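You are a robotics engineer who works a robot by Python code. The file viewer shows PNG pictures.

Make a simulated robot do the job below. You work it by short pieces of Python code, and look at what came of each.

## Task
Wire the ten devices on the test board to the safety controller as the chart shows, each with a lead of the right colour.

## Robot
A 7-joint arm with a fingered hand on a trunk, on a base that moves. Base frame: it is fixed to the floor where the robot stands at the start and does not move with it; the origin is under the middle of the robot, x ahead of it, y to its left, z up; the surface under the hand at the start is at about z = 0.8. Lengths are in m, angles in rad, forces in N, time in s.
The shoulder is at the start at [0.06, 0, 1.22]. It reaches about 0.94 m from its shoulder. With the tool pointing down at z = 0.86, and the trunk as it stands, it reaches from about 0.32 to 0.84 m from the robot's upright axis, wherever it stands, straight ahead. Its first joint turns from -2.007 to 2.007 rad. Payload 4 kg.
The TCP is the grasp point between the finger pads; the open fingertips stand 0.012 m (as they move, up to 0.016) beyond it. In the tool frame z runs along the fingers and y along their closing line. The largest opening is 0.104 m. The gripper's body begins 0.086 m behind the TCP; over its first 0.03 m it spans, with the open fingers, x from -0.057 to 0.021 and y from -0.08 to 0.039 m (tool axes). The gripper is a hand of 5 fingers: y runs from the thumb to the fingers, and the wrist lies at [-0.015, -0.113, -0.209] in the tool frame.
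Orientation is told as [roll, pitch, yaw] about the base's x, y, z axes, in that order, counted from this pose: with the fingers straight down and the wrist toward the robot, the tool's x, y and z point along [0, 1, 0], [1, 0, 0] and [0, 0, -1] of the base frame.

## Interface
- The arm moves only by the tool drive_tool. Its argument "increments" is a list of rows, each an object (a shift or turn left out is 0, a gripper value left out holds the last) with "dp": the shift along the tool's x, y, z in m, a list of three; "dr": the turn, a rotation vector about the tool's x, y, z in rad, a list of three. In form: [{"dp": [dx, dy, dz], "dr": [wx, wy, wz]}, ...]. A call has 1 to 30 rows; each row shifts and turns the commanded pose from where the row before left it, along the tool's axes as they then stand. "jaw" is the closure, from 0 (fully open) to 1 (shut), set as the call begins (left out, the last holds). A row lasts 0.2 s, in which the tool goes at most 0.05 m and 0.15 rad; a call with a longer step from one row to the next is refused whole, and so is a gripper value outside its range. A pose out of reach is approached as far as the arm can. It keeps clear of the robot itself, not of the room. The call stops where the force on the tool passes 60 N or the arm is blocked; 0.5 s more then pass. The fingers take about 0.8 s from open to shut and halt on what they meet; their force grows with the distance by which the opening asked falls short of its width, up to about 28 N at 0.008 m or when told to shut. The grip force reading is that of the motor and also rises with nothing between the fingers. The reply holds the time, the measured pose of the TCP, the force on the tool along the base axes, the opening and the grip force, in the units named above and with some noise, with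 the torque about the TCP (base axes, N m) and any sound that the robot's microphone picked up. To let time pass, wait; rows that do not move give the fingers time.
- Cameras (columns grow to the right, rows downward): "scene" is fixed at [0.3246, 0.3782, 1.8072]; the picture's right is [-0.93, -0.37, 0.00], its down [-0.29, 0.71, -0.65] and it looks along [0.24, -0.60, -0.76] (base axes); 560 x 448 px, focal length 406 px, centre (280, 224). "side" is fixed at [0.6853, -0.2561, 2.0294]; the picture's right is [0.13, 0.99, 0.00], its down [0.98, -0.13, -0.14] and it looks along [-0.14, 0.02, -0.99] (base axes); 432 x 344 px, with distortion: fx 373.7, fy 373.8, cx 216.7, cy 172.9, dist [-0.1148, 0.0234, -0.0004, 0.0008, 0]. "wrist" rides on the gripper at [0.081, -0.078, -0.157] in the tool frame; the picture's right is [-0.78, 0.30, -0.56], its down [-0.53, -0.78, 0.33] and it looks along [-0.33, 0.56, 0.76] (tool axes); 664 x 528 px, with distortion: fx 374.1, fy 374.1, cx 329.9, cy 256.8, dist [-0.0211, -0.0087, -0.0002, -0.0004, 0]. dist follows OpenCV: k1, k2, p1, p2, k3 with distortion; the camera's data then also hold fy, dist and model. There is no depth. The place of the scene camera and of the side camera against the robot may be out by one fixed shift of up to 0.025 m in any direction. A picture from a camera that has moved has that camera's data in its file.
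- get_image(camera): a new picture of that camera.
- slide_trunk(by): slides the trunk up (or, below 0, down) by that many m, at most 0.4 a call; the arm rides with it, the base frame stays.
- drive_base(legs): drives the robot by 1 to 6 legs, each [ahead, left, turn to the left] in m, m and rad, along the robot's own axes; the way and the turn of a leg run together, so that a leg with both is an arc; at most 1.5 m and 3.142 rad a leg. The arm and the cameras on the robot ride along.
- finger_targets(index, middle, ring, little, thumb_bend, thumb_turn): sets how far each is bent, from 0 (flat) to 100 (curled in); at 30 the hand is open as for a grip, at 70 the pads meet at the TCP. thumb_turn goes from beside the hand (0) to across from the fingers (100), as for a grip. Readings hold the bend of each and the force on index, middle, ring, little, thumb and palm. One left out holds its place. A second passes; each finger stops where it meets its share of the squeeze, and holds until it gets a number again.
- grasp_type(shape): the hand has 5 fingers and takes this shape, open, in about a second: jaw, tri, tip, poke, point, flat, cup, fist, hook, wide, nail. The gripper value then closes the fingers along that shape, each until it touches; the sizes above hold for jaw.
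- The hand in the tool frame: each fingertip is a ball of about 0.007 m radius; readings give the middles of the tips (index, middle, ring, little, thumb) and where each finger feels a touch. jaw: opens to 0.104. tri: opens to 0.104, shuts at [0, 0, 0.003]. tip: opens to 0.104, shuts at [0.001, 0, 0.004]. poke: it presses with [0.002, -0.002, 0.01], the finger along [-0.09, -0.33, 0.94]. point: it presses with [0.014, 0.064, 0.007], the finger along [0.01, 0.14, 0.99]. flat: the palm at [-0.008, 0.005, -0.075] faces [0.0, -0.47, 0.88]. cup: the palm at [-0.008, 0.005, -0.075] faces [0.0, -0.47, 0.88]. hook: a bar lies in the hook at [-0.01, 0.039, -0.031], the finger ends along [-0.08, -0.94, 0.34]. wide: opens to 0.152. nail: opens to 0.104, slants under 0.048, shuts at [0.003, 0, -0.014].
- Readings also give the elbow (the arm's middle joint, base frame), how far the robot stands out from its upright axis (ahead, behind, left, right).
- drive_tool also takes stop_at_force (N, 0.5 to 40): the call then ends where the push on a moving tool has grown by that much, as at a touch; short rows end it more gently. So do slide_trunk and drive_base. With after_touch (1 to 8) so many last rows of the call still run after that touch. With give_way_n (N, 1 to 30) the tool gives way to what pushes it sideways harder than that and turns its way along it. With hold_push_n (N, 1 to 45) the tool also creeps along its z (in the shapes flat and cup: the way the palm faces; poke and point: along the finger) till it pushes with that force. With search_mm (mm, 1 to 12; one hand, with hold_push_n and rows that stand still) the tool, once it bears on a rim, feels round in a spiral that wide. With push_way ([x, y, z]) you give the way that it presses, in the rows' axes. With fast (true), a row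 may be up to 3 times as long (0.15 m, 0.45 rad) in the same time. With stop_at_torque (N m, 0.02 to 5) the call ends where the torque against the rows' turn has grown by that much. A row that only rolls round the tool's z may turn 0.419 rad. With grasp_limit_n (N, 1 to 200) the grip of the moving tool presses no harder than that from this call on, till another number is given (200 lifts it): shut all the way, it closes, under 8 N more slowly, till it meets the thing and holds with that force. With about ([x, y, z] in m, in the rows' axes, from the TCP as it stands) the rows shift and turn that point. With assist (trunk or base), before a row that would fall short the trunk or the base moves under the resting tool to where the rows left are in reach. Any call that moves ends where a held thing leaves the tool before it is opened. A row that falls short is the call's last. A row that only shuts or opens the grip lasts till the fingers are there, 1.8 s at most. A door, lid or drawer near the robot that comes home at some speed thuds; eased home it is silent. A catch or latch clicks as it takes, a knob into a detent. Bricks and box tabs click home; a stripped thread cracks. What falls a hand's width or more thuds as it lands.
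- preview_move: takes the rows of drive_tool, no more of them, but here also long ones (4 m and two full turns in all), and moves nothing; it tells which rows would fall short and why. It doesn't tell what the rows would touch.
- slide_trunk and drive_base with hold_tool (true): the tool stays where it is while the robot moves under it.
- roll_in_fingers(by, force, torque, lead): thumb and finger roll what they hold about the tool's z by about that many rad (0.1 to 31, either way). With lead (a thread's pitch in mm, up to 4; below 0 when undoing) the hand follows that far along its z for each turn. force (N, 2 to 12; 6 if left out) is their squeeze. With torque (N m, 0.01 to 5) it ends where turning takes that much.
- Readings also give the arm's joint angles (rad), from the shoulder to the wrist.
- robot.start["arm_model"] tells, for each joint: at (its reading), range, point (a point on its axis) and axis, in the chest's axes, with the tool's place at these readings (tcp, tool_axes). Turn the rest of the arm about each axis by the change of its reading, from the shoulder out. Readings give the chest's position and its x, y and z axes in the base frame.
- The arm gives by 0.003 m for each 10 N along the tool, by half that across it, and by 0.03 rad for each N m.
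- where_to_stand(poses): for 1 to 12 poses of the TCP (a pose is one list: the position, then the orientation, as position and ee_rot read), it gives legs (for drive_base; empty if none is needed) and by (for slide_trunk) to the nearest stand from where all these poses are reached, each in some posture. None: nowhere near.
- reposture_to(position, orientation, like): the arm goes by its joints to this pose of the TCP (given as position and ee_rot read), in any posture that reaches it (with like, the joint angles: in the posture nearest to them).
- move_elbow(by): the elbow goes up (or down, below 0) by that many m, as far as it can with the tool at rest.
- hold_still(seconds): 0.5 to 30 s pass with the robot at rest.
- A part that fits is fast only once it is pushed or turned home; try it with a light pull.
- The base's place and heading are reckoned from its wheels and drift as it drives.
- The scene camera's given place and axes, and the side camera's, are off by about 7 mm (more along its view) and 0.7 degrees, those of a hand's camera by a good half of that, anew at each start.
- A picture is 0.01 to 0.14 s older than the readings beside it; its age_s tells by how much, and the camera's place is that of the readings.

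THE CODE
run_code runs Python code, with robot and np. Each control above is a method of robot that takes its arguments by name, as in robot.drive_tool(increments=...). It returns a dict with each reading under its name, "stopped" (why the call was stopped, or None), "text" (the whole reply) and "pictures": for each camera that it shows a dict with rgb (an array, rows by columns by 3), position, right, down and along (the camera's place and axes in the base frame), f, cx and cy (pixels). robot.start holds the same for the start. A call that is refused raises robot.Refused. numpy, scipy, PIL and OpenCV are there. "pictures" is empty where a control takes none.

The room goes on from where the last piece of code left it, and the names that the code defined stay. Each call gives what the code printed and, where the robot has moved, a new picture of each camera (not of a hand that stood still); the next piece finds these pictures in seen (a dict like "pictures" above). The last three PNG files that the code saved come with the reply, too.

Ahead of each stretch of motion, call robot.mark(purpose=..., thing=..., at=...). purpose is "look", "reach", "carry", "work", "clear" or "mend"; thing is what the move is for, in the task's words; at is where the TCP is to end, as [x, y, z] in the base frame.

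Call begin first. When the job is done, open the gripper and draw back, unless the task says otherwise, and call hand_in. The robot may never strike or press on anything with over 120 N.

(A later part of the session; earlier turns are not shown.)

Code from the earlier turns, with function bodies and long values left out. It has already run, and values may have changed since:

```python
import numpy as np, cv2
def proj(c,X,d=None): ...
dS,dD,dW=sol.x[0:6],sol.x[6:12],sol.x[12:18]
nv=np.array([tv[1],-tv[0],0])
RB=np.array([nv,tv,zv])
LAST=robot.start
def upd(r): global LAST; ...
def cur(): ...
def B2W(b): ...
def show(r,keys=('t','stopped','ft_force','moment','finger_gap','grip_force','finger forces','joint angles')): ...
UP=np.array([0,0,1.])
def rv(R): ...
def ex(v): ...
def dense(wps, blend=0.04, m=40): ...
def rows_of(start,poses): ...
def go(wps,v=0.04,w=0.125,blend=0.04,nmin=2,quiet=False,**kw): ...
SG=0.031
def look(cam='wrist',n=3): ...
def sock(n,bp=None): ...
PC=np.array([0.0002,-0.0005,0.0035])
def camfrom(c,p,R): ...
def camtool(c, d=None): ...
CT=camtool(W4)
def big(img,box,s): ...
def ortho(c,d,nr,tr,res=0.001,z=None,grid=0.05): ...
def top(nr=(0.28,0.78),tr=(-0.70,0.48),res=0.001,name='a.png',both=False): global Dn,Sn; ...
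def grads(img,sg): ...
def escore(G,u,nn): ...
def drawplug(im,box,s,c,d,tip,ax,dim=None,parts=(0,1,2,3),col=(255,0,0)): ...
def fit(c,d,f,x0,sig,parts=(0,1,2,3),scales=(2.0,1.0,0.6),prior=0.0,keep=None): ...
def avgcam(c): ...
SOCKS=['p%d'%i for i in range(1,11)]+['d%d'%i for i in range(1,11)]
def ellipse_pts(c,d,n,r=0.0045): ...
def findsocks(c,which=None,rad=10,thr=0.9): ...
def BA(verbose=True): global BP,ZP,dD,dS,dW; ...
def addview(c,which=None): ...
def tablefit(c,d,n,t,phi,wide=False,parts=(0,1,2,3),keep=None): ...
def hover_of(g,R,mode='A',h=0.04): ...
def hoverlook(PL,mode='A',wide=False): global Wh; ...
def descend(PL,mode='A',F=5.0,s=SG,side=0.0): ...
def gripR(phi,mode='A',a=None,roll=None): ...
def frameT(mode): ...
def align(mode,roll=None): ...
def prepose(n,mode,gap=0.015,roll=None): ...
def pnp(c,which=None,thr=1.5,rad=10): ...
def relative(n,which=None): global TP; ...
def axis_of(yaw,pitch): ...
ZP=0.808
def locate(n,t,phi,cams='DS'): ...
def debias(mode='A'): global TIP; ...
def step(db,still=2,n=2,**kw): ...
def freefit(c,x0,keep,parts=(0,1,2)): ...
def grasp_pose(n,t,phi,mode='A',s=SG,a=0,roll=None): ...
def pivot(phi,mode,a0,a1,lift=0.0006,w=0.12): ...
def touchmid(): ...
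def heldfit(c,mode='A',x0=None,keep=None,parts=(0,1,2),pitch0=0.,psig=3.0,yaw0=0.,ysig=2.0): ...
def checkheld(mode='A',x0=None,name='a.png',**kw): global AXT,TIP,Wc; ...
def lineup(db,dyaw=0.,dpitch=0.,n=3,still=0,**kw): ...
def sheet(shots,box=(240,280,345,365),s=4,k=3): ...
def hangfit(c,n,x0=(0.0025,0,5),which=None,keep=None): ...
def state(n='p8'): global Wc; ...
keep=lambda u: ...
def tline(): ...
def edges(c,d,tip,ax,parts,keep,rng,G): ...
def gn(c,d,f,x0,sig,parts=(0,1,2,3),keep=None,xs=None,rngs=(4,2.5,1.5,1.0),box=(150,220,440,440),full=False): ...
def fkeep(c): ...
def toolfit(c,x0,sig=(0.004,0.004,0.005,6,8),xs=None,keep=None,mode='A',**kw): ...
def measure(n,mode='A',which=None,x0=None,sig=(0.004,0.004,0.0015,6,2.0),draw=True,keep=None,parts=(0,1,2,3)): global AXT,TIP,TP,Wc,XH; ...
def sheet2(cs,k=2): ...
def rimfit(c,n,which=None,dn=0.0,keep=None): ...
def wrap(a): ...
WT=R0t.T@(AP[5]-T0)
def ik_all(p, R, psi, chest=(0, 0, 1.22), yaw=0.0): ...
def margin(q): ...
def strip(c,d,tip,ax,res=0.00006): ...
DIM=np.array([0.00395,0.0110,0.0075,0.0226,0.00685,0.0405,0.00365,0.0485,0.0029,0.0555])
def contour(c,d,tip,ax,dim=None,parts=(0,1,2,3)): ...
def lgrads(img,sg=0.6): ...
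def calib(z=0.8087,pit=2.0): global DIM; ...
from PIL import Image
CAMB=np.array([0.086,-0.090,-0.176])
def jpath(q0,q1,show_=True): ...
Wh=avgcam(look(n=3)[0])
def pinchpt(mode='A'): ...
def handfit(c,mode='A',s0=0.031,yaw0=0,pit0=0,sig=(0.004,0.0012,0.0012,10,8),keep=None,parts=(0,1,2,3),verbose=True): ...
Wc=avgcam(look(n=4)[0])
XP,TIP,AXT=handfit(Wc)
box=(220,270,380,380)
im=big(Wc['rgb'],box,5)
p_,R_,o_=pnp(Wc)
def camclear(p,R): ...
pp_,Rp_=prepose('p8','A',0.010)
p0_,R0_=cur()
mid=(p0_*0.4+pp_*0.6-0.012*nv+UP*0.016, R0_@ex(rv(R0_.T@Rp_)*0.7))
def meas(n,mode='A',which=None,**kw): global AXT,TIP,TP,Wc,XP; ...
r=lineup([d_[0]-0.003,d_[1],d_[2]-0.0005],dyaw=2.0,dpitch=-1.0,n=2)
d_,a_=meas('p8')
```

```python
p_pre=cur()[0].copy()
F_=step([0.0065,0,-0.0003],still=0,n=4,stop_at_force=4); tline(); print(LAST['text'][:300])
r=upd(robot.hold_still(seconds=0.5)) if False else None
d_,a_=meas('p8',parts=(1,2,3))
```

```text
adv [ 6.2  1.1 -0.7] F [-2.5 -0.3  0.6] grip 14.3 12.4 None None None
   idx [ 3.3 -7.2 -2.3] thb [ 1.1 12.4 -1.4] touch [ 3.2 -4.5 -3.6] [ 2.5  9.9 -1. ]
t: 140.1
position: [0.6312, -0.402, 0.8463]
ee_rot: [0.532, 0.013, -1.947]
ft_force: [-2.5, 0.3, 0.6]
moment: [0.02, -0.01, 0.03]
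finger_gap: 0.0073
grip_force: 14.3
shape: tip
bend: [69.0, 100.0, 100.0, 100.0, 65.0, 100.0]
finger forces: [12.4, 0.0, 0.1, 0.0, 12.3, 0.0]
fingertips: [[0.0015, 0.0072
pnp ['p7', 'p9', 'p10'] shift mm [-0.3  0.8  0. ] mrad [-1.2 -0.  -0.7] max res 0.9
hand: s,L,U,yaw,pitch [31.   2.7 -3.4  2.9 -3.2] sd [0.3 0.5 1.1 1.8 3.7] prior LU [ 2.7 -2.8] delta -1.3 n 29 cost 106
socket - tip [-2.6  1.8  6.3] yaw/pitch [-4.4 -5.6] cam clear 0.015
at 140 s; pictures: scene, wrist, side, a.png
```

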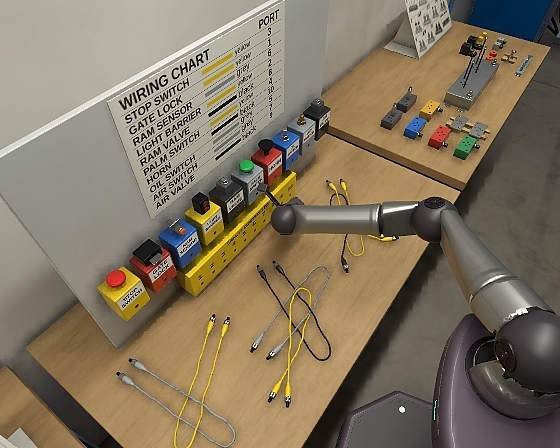

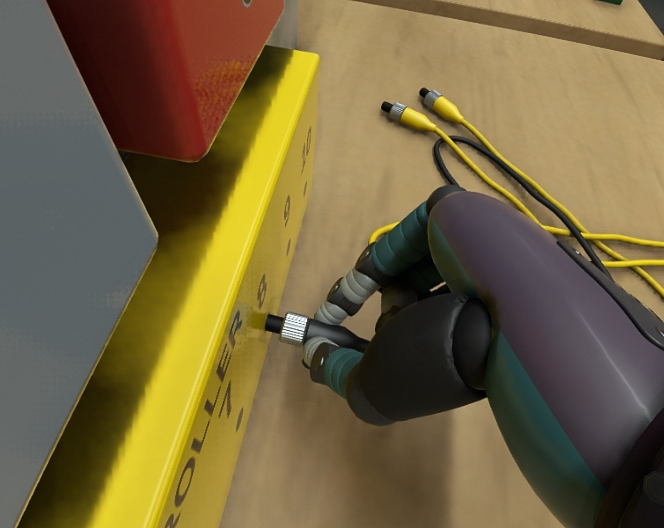

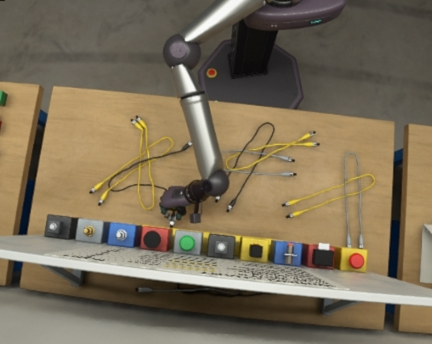

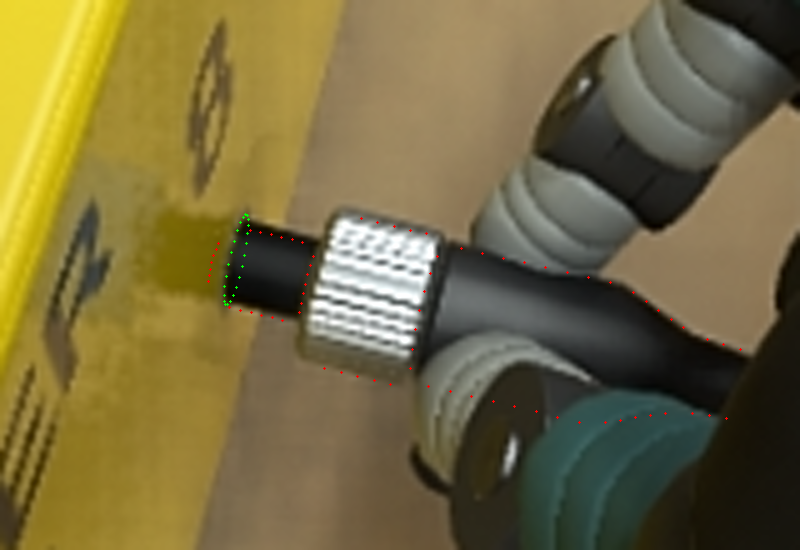

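```python
def infit(n,mode='A',c=None,d0=0.003,verbose=True,which=None):
    # plug whose tip is in socket n: depth, yaw, pitch; prior: the axis runs through the pinch
    c=c or avgcam(look(n=4)[0]); p,R,o=pnp(c,which or [k for k in SOCKS if k!=n]); cc=camfrom(c,p,R)
    Mm=np.array(frameT(mode)); pp,dl=pinchpt(mode); P_=RB@(p+R@(Mm.T@pp)-sock(n))
    yaw0,pit0=np.degrees(P_[1]/P_[0]),np.degrees(P_[2]/P_[0])
    def f(x):
        ax=axis_of(x[1],x[2]); return sock(n)+B2W([0,x[3],x[4]])+ax*x[0],ax,DIM
    u0=proj(cc,sock(n),dW); e=proj(cc,sock(n)-0.01*nv,dW)-u0; e/=np.linalg.norm(e); k0=fkeep(c); kp=lambda u:((u-u0)@e>3)&k0(u)
    out=[]
    for dd in np.arange(0.001,0.0121,0.002):
        x,sd,cost,st=gn(cc,dW,f,np.array([d0,yaw0,pit0,0,0]),[0.01,3,3,0.0004,0.0004],keep=kp,xs=[dd,yaw0,pit0,0,0],full=True,rngs=(2.5,1.5,1.0))
        out.append((cost+3*(45-sum(v[1] for v in st.values())),x,sd,st))
    cost,x,sd,st=min(out,key=lambda o:o[0])
    if verbose: print('pinch-socket',(P_*1e3).round(1),'-> yaw/pitch %.1f %.1f'%(yaw0,pit0),'| fit depth,yaw,pitch,t,z',(x*[1e3,1,1,1e3,1e3]).round(1),'sd',(sd*[1e3,1,1,1e3,1e3]).round(1),'cost %.0f'%cost,'delta',None if dl is None else round(dl*1e3,1),'cam clear %.3f'%camclear(p,R))
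    box=(220,270,380,380); im=big(c['rgb'],box,5); drawplug(im,box,5,cc,dW,*f(x)[:2])
    for u in ellipse_pts(cc,dW,n)[1]: cv2.circle(im,(int((u[0]-box[0])*5),int((u[1]-box[1])*5)),1,(0,255,0),-1)
    Image.fromarray(im).save('a.png'); return x,P_
x_,P_=infit('p8')
```

```text
pnp ['p7', 'p9', 'p10'] shift mm [-0.3  0.7 -0. ] mrad [-1.2 -0.  -0.7] max res 1.0
pinch-socket [-28.1   0.6  -2.7] -> yaw/pitch -1.3 5.6 | fit depth,yaw,pitch,t,z [ 2.1 -2.6  3.2  0.1  0.1] sd [0.2 0.9 1.5 0.2 0.4] cost 34 delta -1.3 cam clear 0.015
at 140 s; pictures: a.png
```

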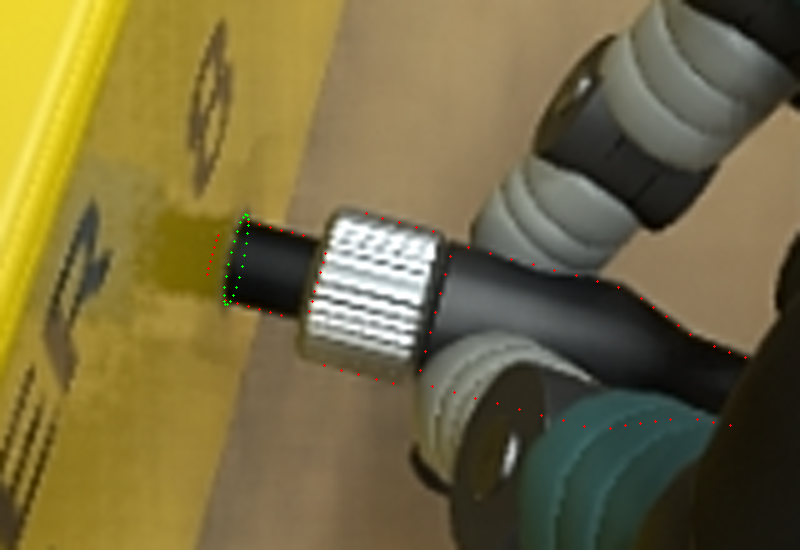

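```python
F_=step([0.004,-0.0008,0.0028],still=2,n=4); tline()
x_,P_=infit('p8')
```

```text
adv [8.  0.3 2.3] F [-4.9  0.3 -0.3] grip 15.3 12.4 None None None
   idx [ 3.3 -7.2 -2.3] thb [ 0.2 12.2 -1.4] touch [ 2.9 -4.5 -3.2] [ 2.2 10.  -1.8]
pnp ['p7', 'p9', 'p10'] shift mm [-0.  -0.6 -0.7] mrad [-0.5  0.1  0.3] max res 0.8
pinch-socket [-25.5  -1.6  -0.6] -> yaw/pitch 3.6 1.4 | fit depth,yaw,pitch,t,z [ 4.5  2.1  0.1 -0.2  0.3] sd [0.2 0.8 1.5 0.2 0.5] cost 36 delta -1.7 cam clear 0.011
at 142 s; pictures: scene, wrist, side, a.png
```

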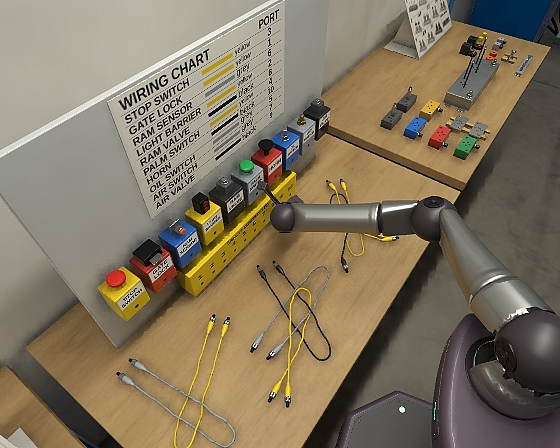

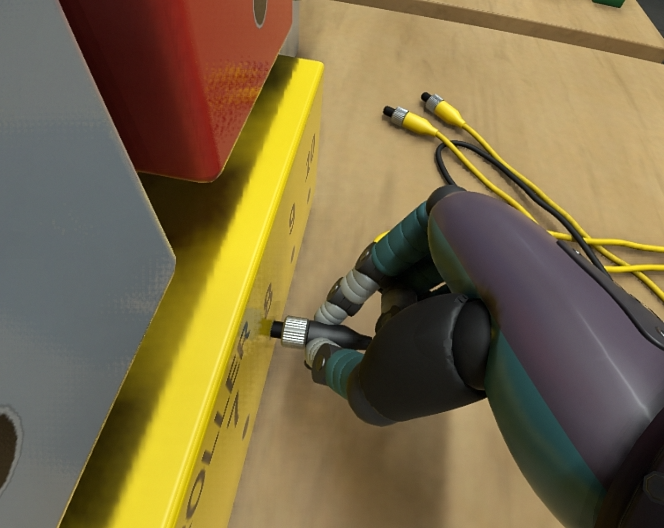

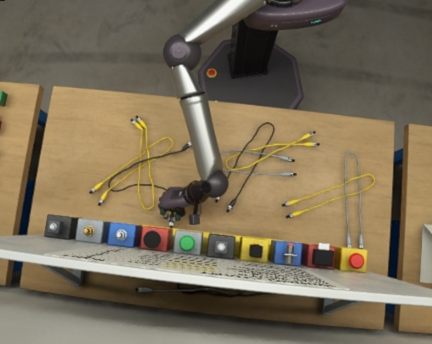

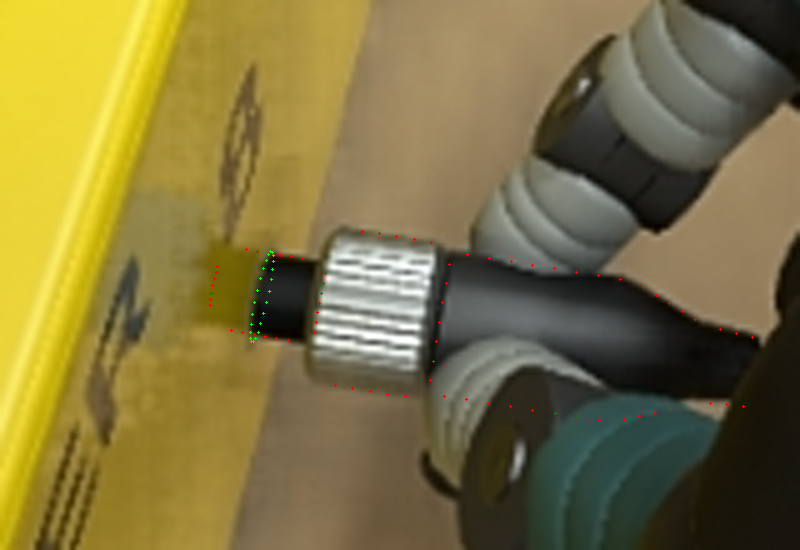

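```python
F_=step([0.005,0.0008,0.0006],still=2,n=4); tline(); print(LAST['text'][-400:])
x_,P_=infit('p8',d0=0.007)
```

```text
adv [10.6  0.1  3.4] F [-10.5   0.3   0. ] grip 14.8 13.3 None None None
   idx [ 3.3 -7.2 -2.3] thb [ 0.2 12.2 -1.4] touch [ 2.7 -5.  -1.2] [ 0.6  9.8 -1.4]
1.033, 1.84, 1.381, 1.086, 0.576, -1.288, -0.66]
elbow: [0.2314, -0.2892, 1.1234]
joints allow a turn about the tool's z of: [1.396, -2.094]
trunk travel left (down, up): [-0.798, 0.192]
robot x, y, heading: [0.0014, 0.0028, -0.003]
stands out: [0.653, 0.276, 0.276, 0.435]
chest position: [0.0003, -0.0007, 1.2176]
chest axes: [[1.0, -0.0002, -0.0005], [0.0002, 1.0, 0.0006], [0.0005, -0.0006, 1.0]]
pnp ['p7', 'p9'] shift mm [-0.1  0.4 -0.8] mrad [0.3 0.1 0.1] max res 0.2
pinch-socket [-22.7  -1.5   3. ] -> yaw/pitch 3.8 -7.5 | fit depth,yaw,pitch,t,z [ 6.3  2.8 -4.3 -0.3  0.2] sd [0.6 1.8 4.  0.2 0.4] cost 74 delta 1.4 cam clear 0.008
at 143 s; pictures: scene, wrist, side, a.png
```

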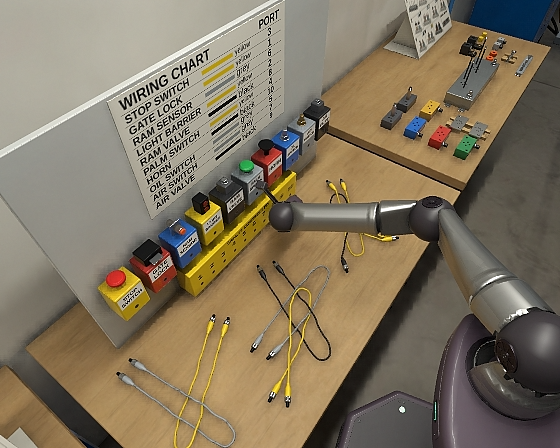

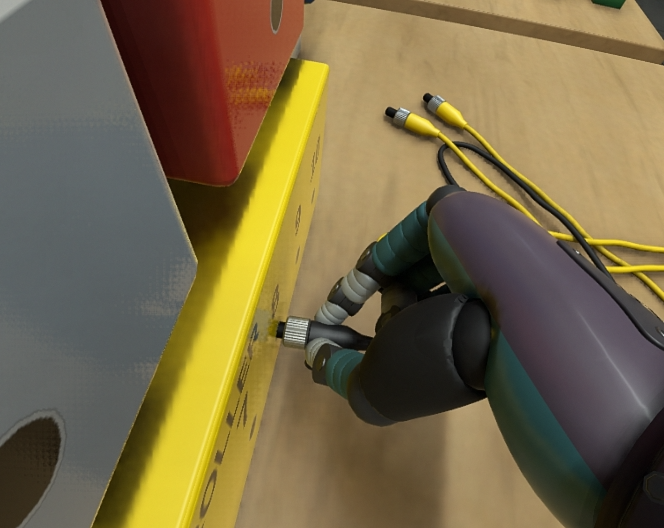

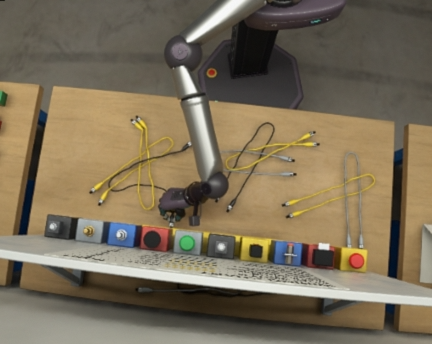

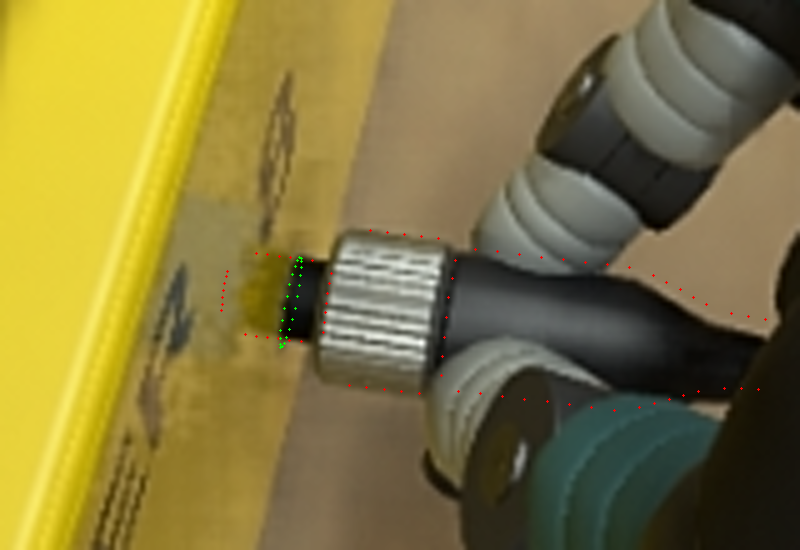

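```python
F_=step([0.004,0.0004,-0.0002],still=2,n=3); tline(); print([k for k in LAST])
x_,P_=infit('p8',d0=0.009)
```

```text
adv [15.3 -0.4  2.9] F [-11.8  -0.3  -1. ] grip 15.0 13.2 None None None
   idx [ 3.3 -7.2 -2.3] thb [ 0.2 12.2 -1.4] touch [ 2.1 -5.3 -2. ] [ 1.2 10.7 -1. ]
['stopped', 'text', 't', 'position', 'ee_rot', 'ft_force', 'mean force', 'moment', 'finger_gap', 'grip_force', 'shape', 'bend', 'finger forces', 'fingertips', 'touch', 'joint angles', 'elbow', "joints allow a turn about the tool's z of", 'trunk travel left (down, up)', 'robot x, y, heading', 'stands out', 'chest position', 'chest axes', 'heard', 'pictures']
pnp ['p7', 'p9'] shift mm [ 0.2  0.5 -0.7] mrad [0.2 0.1 0.6] max res 0.1
pinch-socket [-18.7  -0.7   2. ] -> yaw/pitch 2.0 -6.0 | fit depth,yaw,pitch,t,z [10.9 -1.6 -6.8 -0.1  0.1] sd [0.3 1.2 2.1 0.2 0.4] cost 75 delta 1.0 cam clear 0.004
at 144 s; pictures: scene, wrist, side, a.png
```

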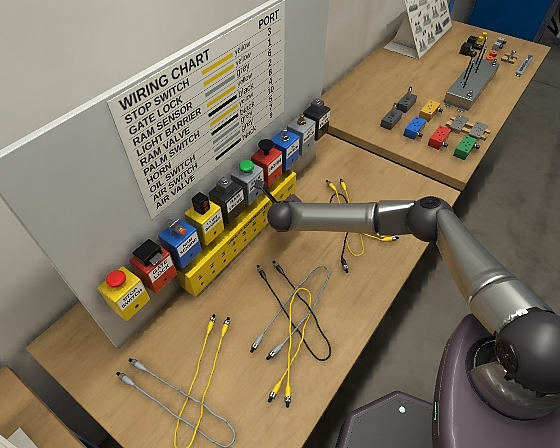

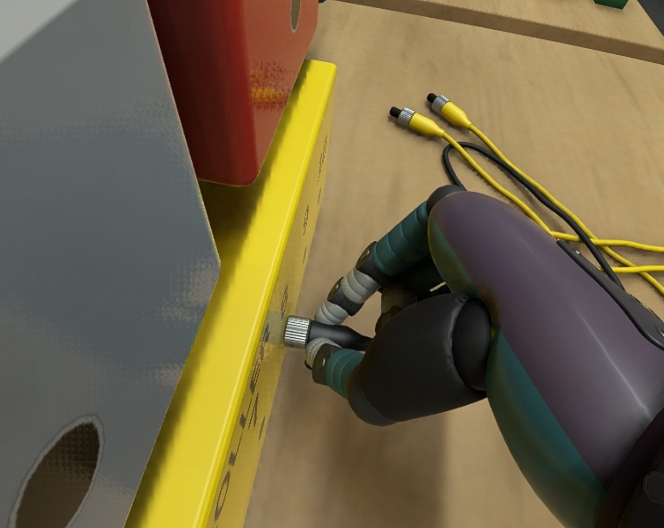

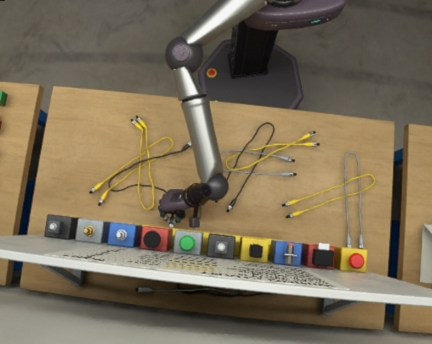

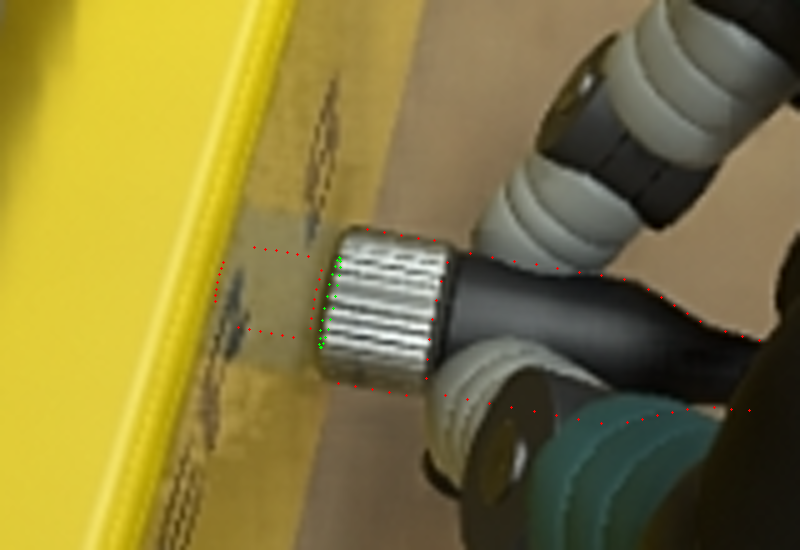

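```python
print(LAST.get('heard')); print(LAST['text'])
```

```text
snap
t: 144.3
position: [0.6396, -0.4056, 0.8499]
ee_rot: [0.528, 0.011, -1.952]
ft_force: [-11.3, 2.7, -1.6]
mean force: [-11.53, 2.57, -1.05]
moment: [-0.02, 0.03, 0.02]
finger_gap: 0.0081
grip_force: 15.0
shape: tip
bend: [70.0, 100.0, 100.0, 100.0, 65.0, 100.0]
finger forces: [13.2, 0.0, 0.1, 0.0, 13.4, 0.0]
fingertips: [[0.0015, 0.0072, 0.0037], [-0.0079, -0.0025, -0.0593], [-0.0259, -0.0033, -0.0647], [-0.0375, -0.0045, -0.0699], [-0.0006, -0.0122, 0.0013]]
touch: [[0.0007, 0.0053, 0.0028], -, -, -, [0.0005, -0.0107, 0.0015]]
joint angles: [1.021, 1.84, 1.382, 1.065, 0.581, -1.281, -0.665]
elbow: [0.2348, -0.2853, 1.1232]
joints allow a turn about the tool's z of: [1.222, -2.094]
trunk travel left (down, up): [-0.798, 0.192]
robot x, y, heading: [0.0015, 0.0028, -0.003]
stands out: [0.657, 0.276, 0.276, 0.435]
chest position: [0.0004, -0.0007, 1.2176]
chest axes: [[1.0, -0.0001, -0.0005], [0.0001, 1.0, 0.0006], [0.0005, -0.0006, 1.0]]
heard: snap
at 144 s; pictures: none, as the robot has not moved
```

```python
robot.mark(purpose='work',thing='black lead, first plug, light pull at port 8',at=[float(x) for x in cur()[0]-0.003*nv])
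F_=step([-0.007,0,0],still=2,n=2); tline()
x_,P_=infit('p8',d0=0.011)
top(both=True,name='b.png')
```

```text
adv [13.   1.9  3. ] F [-0.9 -0.8 -2.4] grip 15.2 13.1 None None None
   idx [ 3.3 -7.2 -2.3] thb [ 3.1 12.1 -1. ] touch [ 2.3 -4.3 -1.6] [ 3.1  9.2 -1.3]
pnp ['p7', 'p9'] shift mm [-0.3  0.1 -0.9] mrad [0.3 0.1 0.1] max res 0.2
pinch-socket [-19.5   0.1   1.6] -> yaw/pitch -0.2 -4.7 | fit depth,yaw,pitch,t,z [10.8 -4.  -7.1  0.1  0.1] sd [0.4 1.5 2.7 0.2 0.4] cost 71 delta 0.4 cam clear 0.007
at 145 s; pictures: scene, wrist, side, a.png, b.png
```

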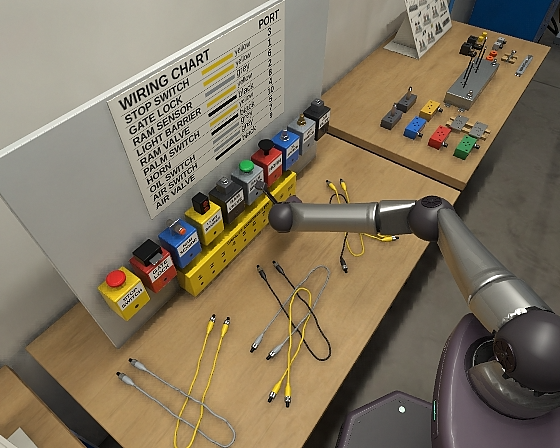

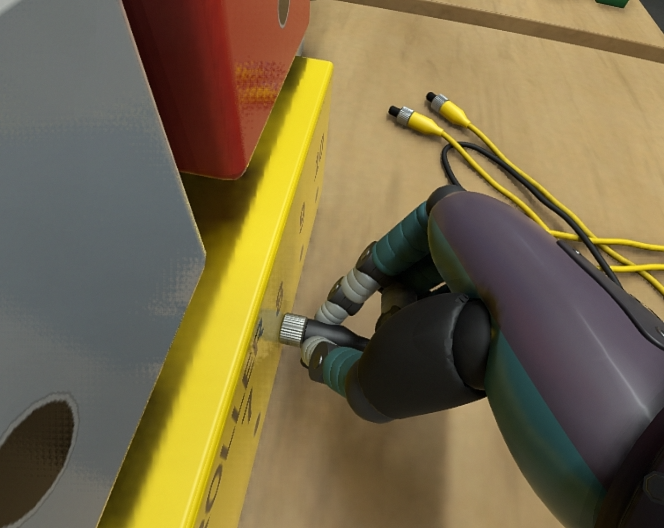

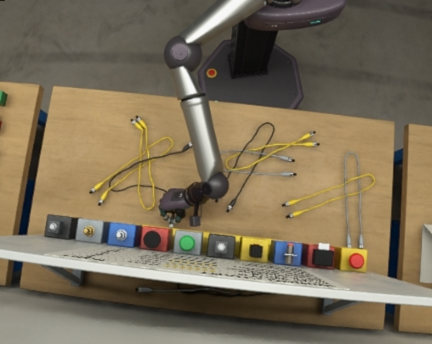

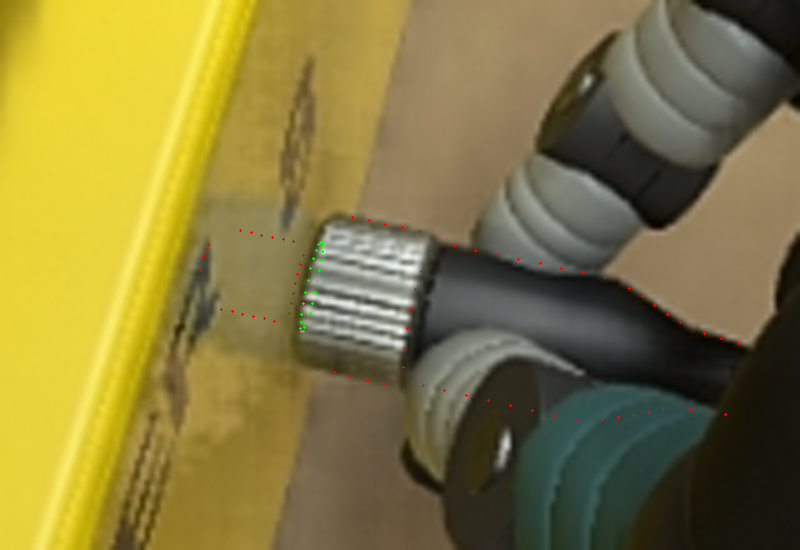

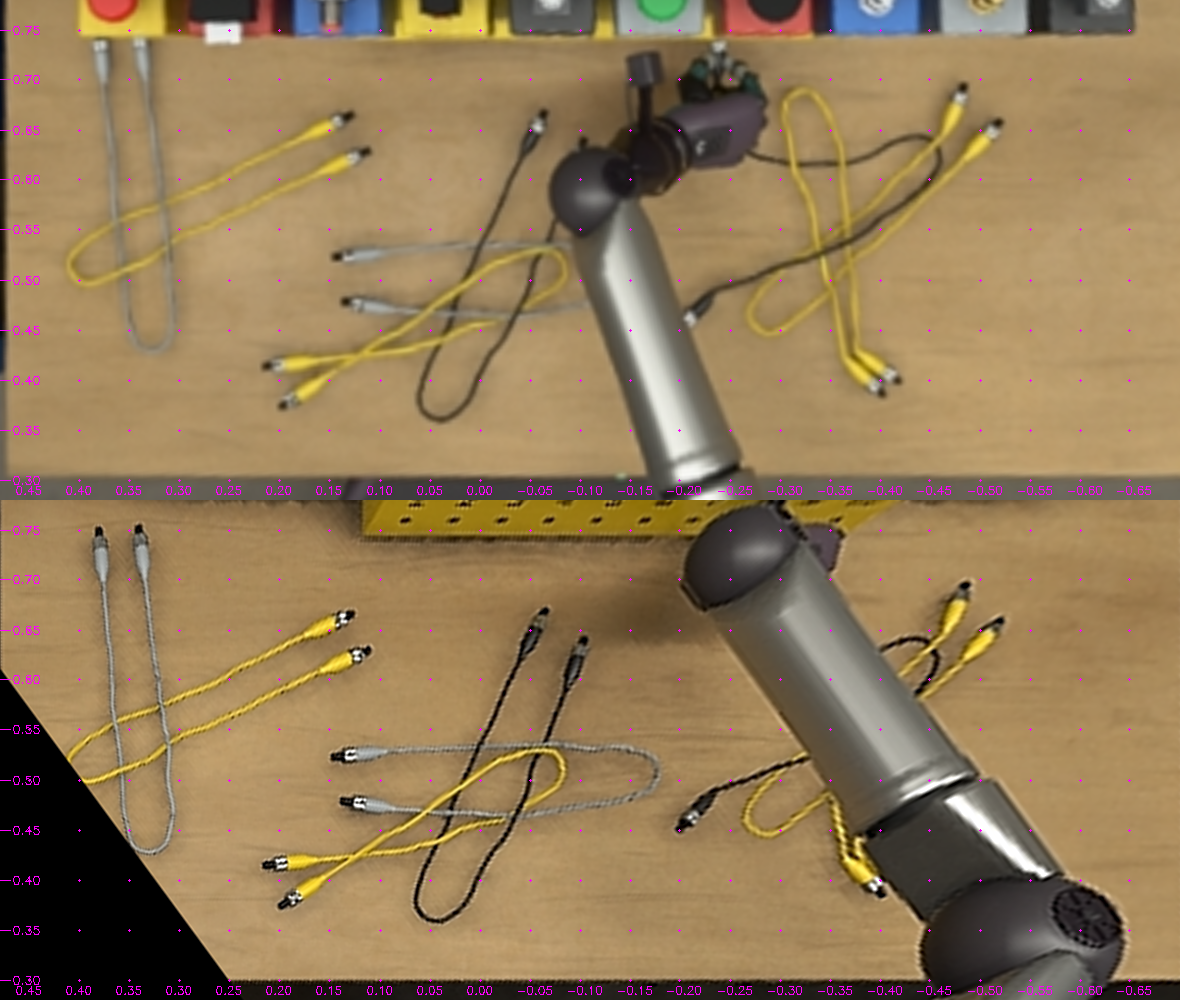

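```python
HPTS=[(CAMB,0.016,'cam'),(np.array([0.04,-0.09,-0.18]),0.01,'mount'),(np.array(WT),0.047,'wrist'),(np.array([0.008,0.025,-0.085]),0.016,'knuckle'),(np.array([0.005,0.036,-0.04]),0.011,'index'),(np.array([-0.046,0.03,-0.055]),0.012,'little'),(np.array([0.0,-0.035,-0.06]),0.022,'thumb'),(np.array([-0.015,-0.04,-0.13]),0.04,'palm')]
BOXES=[((0.742,-0.545,0.965),(0.80,0.308,1.095),'devices'),((0.74,-0.365,0.80),(0.80,0.125,0.926),'controller'),((0.80,-0.577,0.80),(0.815,0.351,1.44),'board'),((0.72,0.16,1.05),(0.80,0.21,1.09),'gate tongue'),((0.296,-2,0.70),(1.0,2,0.80),'table')]
def clear(poses,verbose=True):
    best={}
    for p,R in poses:
        for x,rad,nm in HPTS:
            y=RB@(p+R@x)
            for lo,hi,bn in BOXES:
                d=np.linalg.norm(np.maximum(0,np.maximum(np.array(lo)-y,y-np.array(hi))))-rad
                if d<best.get((nm,bn),9): best[(nm,bn)]=d
    o=sorted(best.items(),key=lambda kv:kv[1])[:3]
    if verbose: print('clearance',[(k,round(v*1e3)) for k,v in o])
    return o[0][1]
def pathclear(wps,blend=0.04): return clear(dense([cur()]+list(wps),blend,m=10))
def mix(a,b,s,sr=None): return (a[0]+(b[0]-a[0])*s, a[1]@ex(rv(a[1].T@b[1])*(s if sr is None else sr)))
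PL=locate(0.642,-0.102,-15,'S'); A0=3
g,R=grasp_pose(*PL,'A',a=A0); h=hover_of(g,R)
p0_,R0_=cur(); w1=(p0_+UP*0.028-nv*0.012,R0_); w2=mix(w1,(h,R),0.6,0.45); w2=(w2[0]+UP*0.015,w2[1])
wps=[w1,w2,(h,R)]; clear([(g,R)])
if pathclear(wps,0.02)>0.003:
    robot.mark(purpose='clear',thing='black lead, first plug',at=[float(x) for x in w1[0]])
    r=upd(robot.drive_tool(increments=[dict(dp=[0,0,0])],jaw=0.76))
    robot.mark(purpose='reach',thing='second black lead, first plug',at=[float(x) for x in g])
    r=go(wps,v=0.03,blend=0.02)
    PL=hoverlook(PL,'A')
```

```text
S [  0.6425  -0.104  -19.51  ] 1.3
clearance [(('cam', 'devices'), 12), (('index', 'table'), 40), (('thumb', 'table'), 50)]
clearance [(('cam', 'devices'), 8), (('thumb', 'controller'), 27), (('index', 'controller'), 33)]
rows 9 err mm [-2.5  0.1  0.8] deg 0.39
TCP(board) [ 0.6136 -0.0845  0.8524] {'t': 149.4, 'stopped': None, 'ft_force': [0.6, 0.9, -0.2], 'moment': [-0.01, -0.01, 0.02], 'finger_gap': 0.0271, 'grip_force': 0.0, 'finger forces': [0.0, 0.1, 0.0, 0.0, 0.0, 0.0], 'joint angles': [0.808, 1.798, 1.422, 1.145, 1.014, -1.845, -0.606]}
plug [  0.6437  -0.1042 -19.8072] score 1.07 shift [ 1.2 -0.1 -0.3]
at 149 s; pictures: scene, wrist, side, a.png
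```

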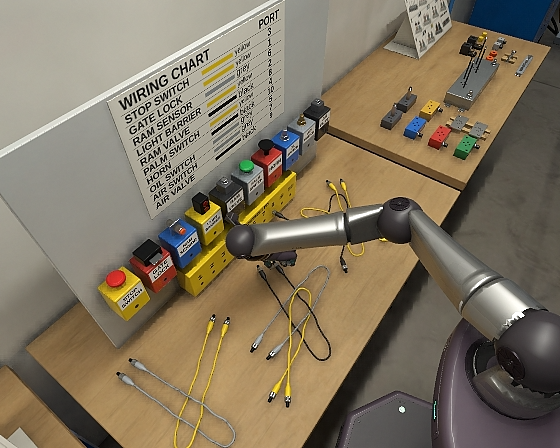

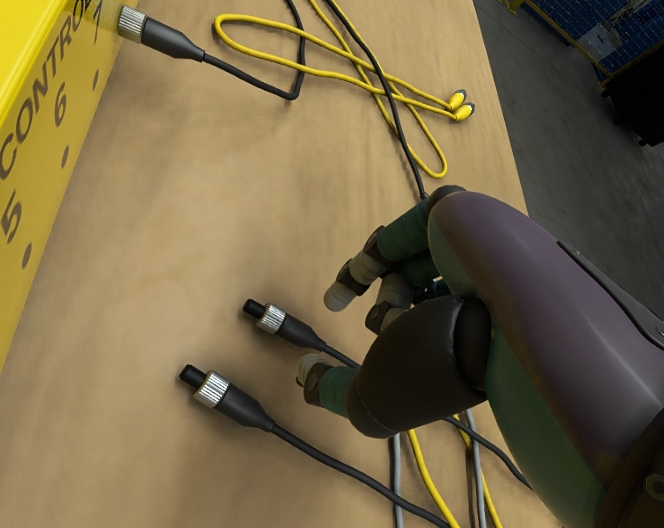

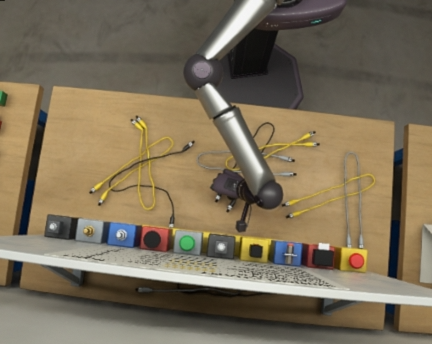

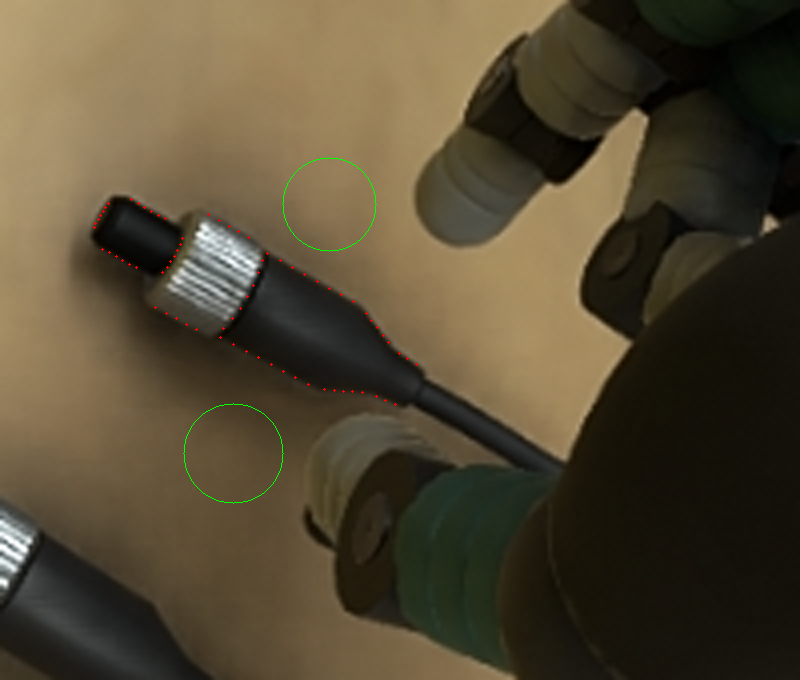

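```python
def descend(PL,mode='A',F=4.0,s=SG,side=0.0,a=0):
    g,R=grasp_pose(*PL,mode,s,a=a); g=g+side*R[:,1]
    p,Rc=cur(); off=p-Wh['ap']
    if np.abs(off).max()>0.004: print('odd offset',off); return None
    hz=min(0.018,max(0.002,(p[2]-g[2])*0.45))
    r=go([(g+off+UP*hz,R),(g+off-UP*0.007,R)],v=0.005,blend=0.008,stop_at_force=F,quiet=True)
    hh=((cur()[0]+cur()[1]@PC)[2]-ZP)*1e3; print('pinch above axis mm %.1f'%hh,'stopped' if r['stopped'] else 'NOT stopped',r['ft_force'],r['finger forces'],r['joint angles']); return hh if r['stopped'] else None
def pivot(phi,mode,a0,a1,lift=0.0006,w=0.135,**kw):
    p,R=cur(); P0=p+R@PC; n=int(np.ceil(np.radians(abs(a1-a0))/w))+1; ps=[]
    k=np.arange(n); prof=np.minimum(1,np.minimum((k+1)/2,(n-k)/2)); ss=np.cumsum(prof)/prof.sum()
    for s in ss:
        a=a0+(a1-a0)*s; S=gripR(phi,mode,a); ps.append((P0+UP*lift*min(1,abs(a-a0)/15)-S@PC,S))
    r=upd(robot.drive_tool(increments=rows_of((p,R),ps),**kw)); show(r); return r
def seehand(mode='A',s0=0.031,yaw0=0,pit0=0):
    global Wc,XP,TIP,AXT
    Wc=avgcam(look(n=4)[0]); XP,TIP,AXT=handfit(Wc,mode,s0=s0,yaw0=yaw0,pit0=pit0)
    box=(220,270,380,380); im=big(Wc['rgb'],box,5); drawplug(im,box,5,CT,dW,TIP,AXT); Image.fromarray(im).save('a.png')
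def grip(PL,a=0,a1=45,hmax=2.0,**kw):
    hh=descend(PL,'A',a=a,**kw)
    if hh is None or hh>hmax: print('no grip made'); return False
    r=upd(robot.drive_tool(increments=[dict(dp=[0,0,0])],jaw=1.0,grasp_limit_n=5)); tline()
    if touchmid() is None or r['finger_gap']<0.005: show(r); print('no plug between the tips'); return False
    r=pivot(PL[2],'A',a,a1); tline(); seehand(); return not r['stopped']
ok=grip(PL,A0)
```

```text
pinch above axis mm 1.0 stopped [-0.7, -0.7, 1.5] [1.2, 0.0, 0.1, 0.0, 0.0, 0.0] [0.798, 1.813, 1.337, 1.08, 1.052, -1.744, -0.6]
   idx [  4.2 -10.1  -2.5] thb [ 2.2 15.5 -2.6] touch [ 4.6 -5.9 -4.4] [ 1.6  9.1 -2.8]
TCP(board) [ 0.6128 -0.0929  0.8132] {'t': 155.8, 'stopped': None, 'ft_force': [0.5, 0.4, 0.2], 'moment': [-0.01, 0.0, 0.01], 'finger_gap': 0.0049, 'grip_force': 4.7, 'finger forces': [3.6, 0.0, 0.0, 0.0, 3.5, 0.0], 'joint angles': [0.904, 1.873, 1.098, 1.477, 0.497, -1.689, 0.173]}
   idx [ 3.4 -8.4 -2.7] thb [ 2.6 10.5 -2.2] touch [ 3.1 -6.4 -3.7] [ 2.5  9.6 -2.4]
hand: s,L,U,yaw,pitch [29.4  1.6 -3.4  3.8  1.5] sd [0.2 0.4 0.8 0.4 0.7] prior LU [ 1.6 -3.7] delta -1.6 n 40 cost 66
at 156 s; pictures: scene, wrist, side, a.png
```

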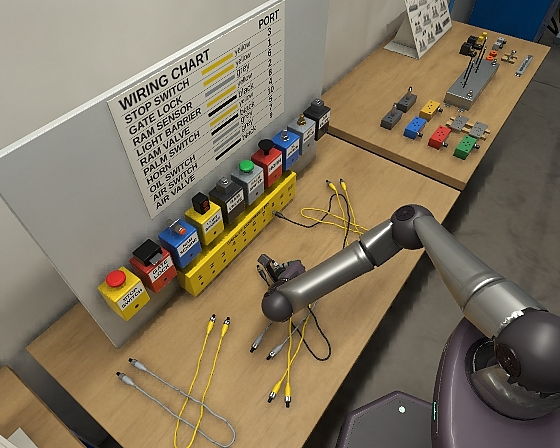

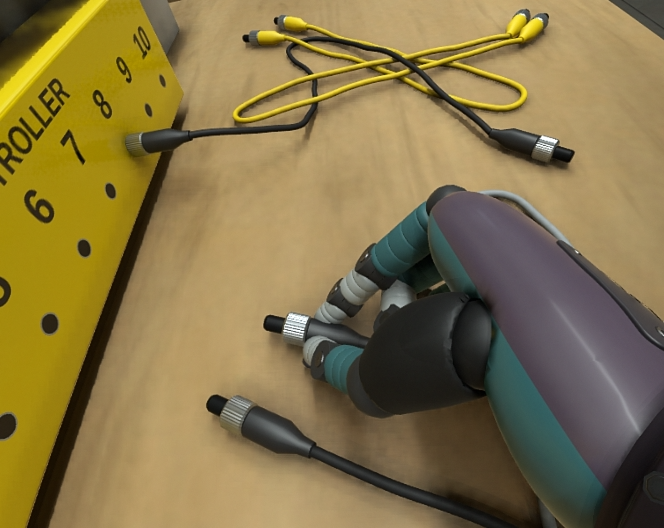

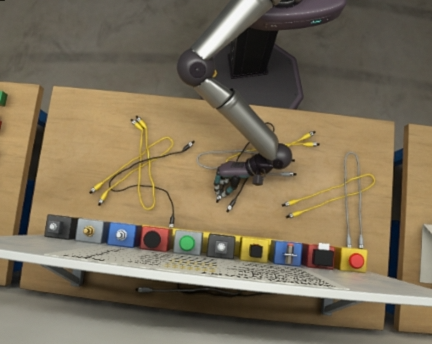

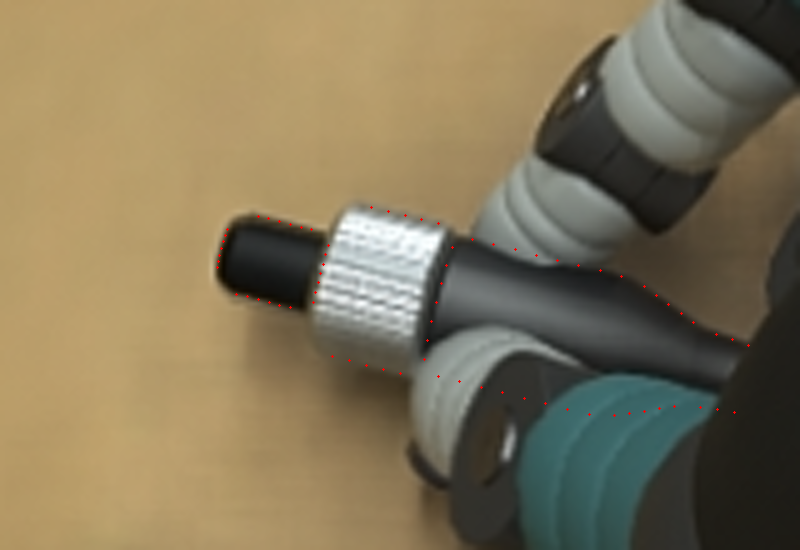

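```python
r=upd(robot.drive_tool(increments=[dict(dp=[0,0,0])],jaw=1.0,grasp_limit_n=15)); show(r); tline(); seehand(s0=XP[0],yaw0=XP[3],pit0=XP[4])
r2=robot.get_image(camera='wrist'); print([k for k in r2])
```

```text
TCP(board) [ 0.6133 -0.0938  0.8135] {'t': 157.1, 'stopped': None, 'ft_force': [0.6, -0.9, 1.9], 'moment': [0.05, 0.02, -0.04], 'finger_gap': 0.0038, 'grip_force': 15.1, 'finger forces': [16.4, 0.1, 0.1, 0.0, 18.1, 0.0], 'joint angles': [0.904, 1.871, 1.1, 1.478, 0.497, -1.691, 0.173]}
   idx [ 3.8 -7.8 -2.5] thb [-1.7  8.7 -3. ] touch [ 4.4 -6.  -2.6] [-0.9  8.2 -4.4]
hand: s,L,U,yaw,pitch [30.1  1.1 -4.1 14.5 -1.3] sd [0.2 0.5 0.9 0.5 0.9] prior LU [ 1.1 -4.2] delta -1.8 n 46 cost 55
['stopped', 'text', 'taken', 'pictures']
at 158 s; pictures: scene, wrist, side, a.png
```

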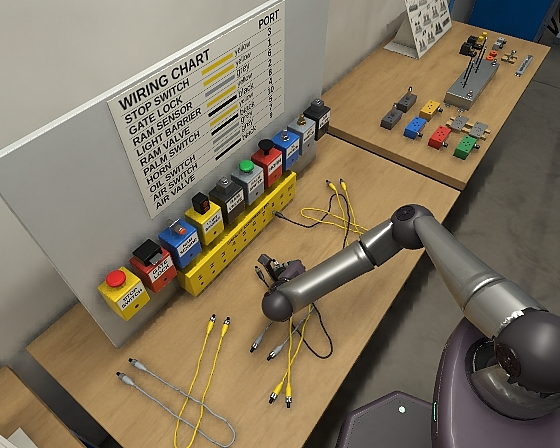

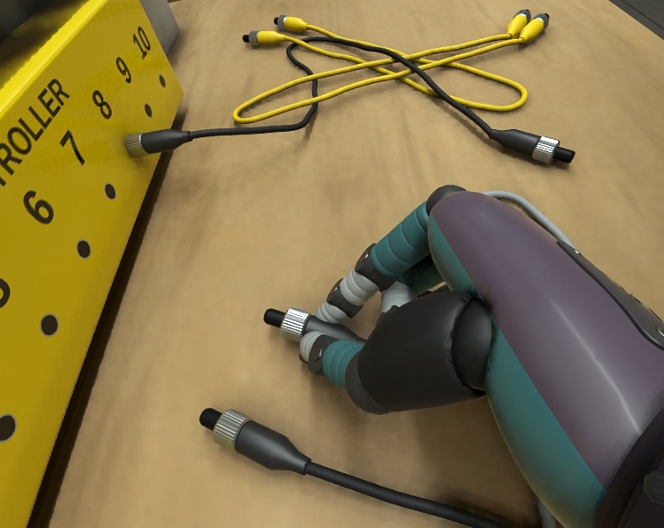

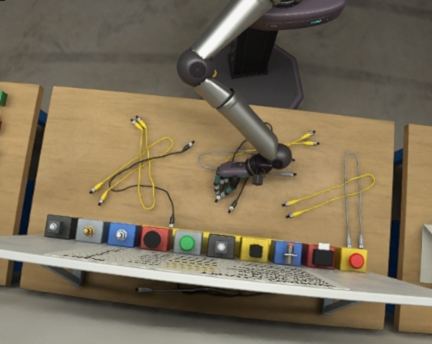

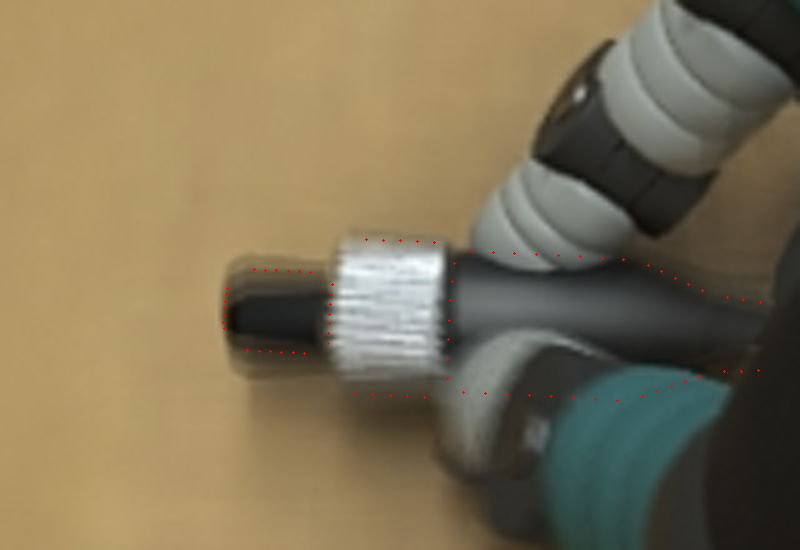

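```python
r=upd(robot.hold_still(seconds=0.6)); show(r); tline(); seehand(s0=0.030,yaw0=3,pit0=0)
```

```text
TCP(board) [ 0.6136 -0.0944  0.8123] {'t': 158.6, 'stopped': None, 'ft_force': [-0.3, 0.2, -0.1], 'moment': [-0.05, 0.02, 0.0], 'finger_gap': 0.0019, 'grip_force': 15.3, 'finger forces': [14.1, 0.0, 0.0, 0.0, 13.9, 0.0], 'joint angles': [0.904, 1.871, 1.098, 1.477, 0.497, -1.689, 0.171]}
   idx [ 3.5 -7.3 -2.7] thb [ 3.5 10.1 -2. ] touch [ 3.2 -5.9 -2.6] [ 3.1  7.5 -1.5]
hand: s,L,U,yaw,pitch [29.4  1.2 -3.1  0.3 -1. ] sd [0.3 0.5 1.1 0.5 0.8] prior LU [ 0.8 -1.7] delta 0.8 n 40 cost 69
at 159 s; pictures: scene, wrist, side, a.png
```

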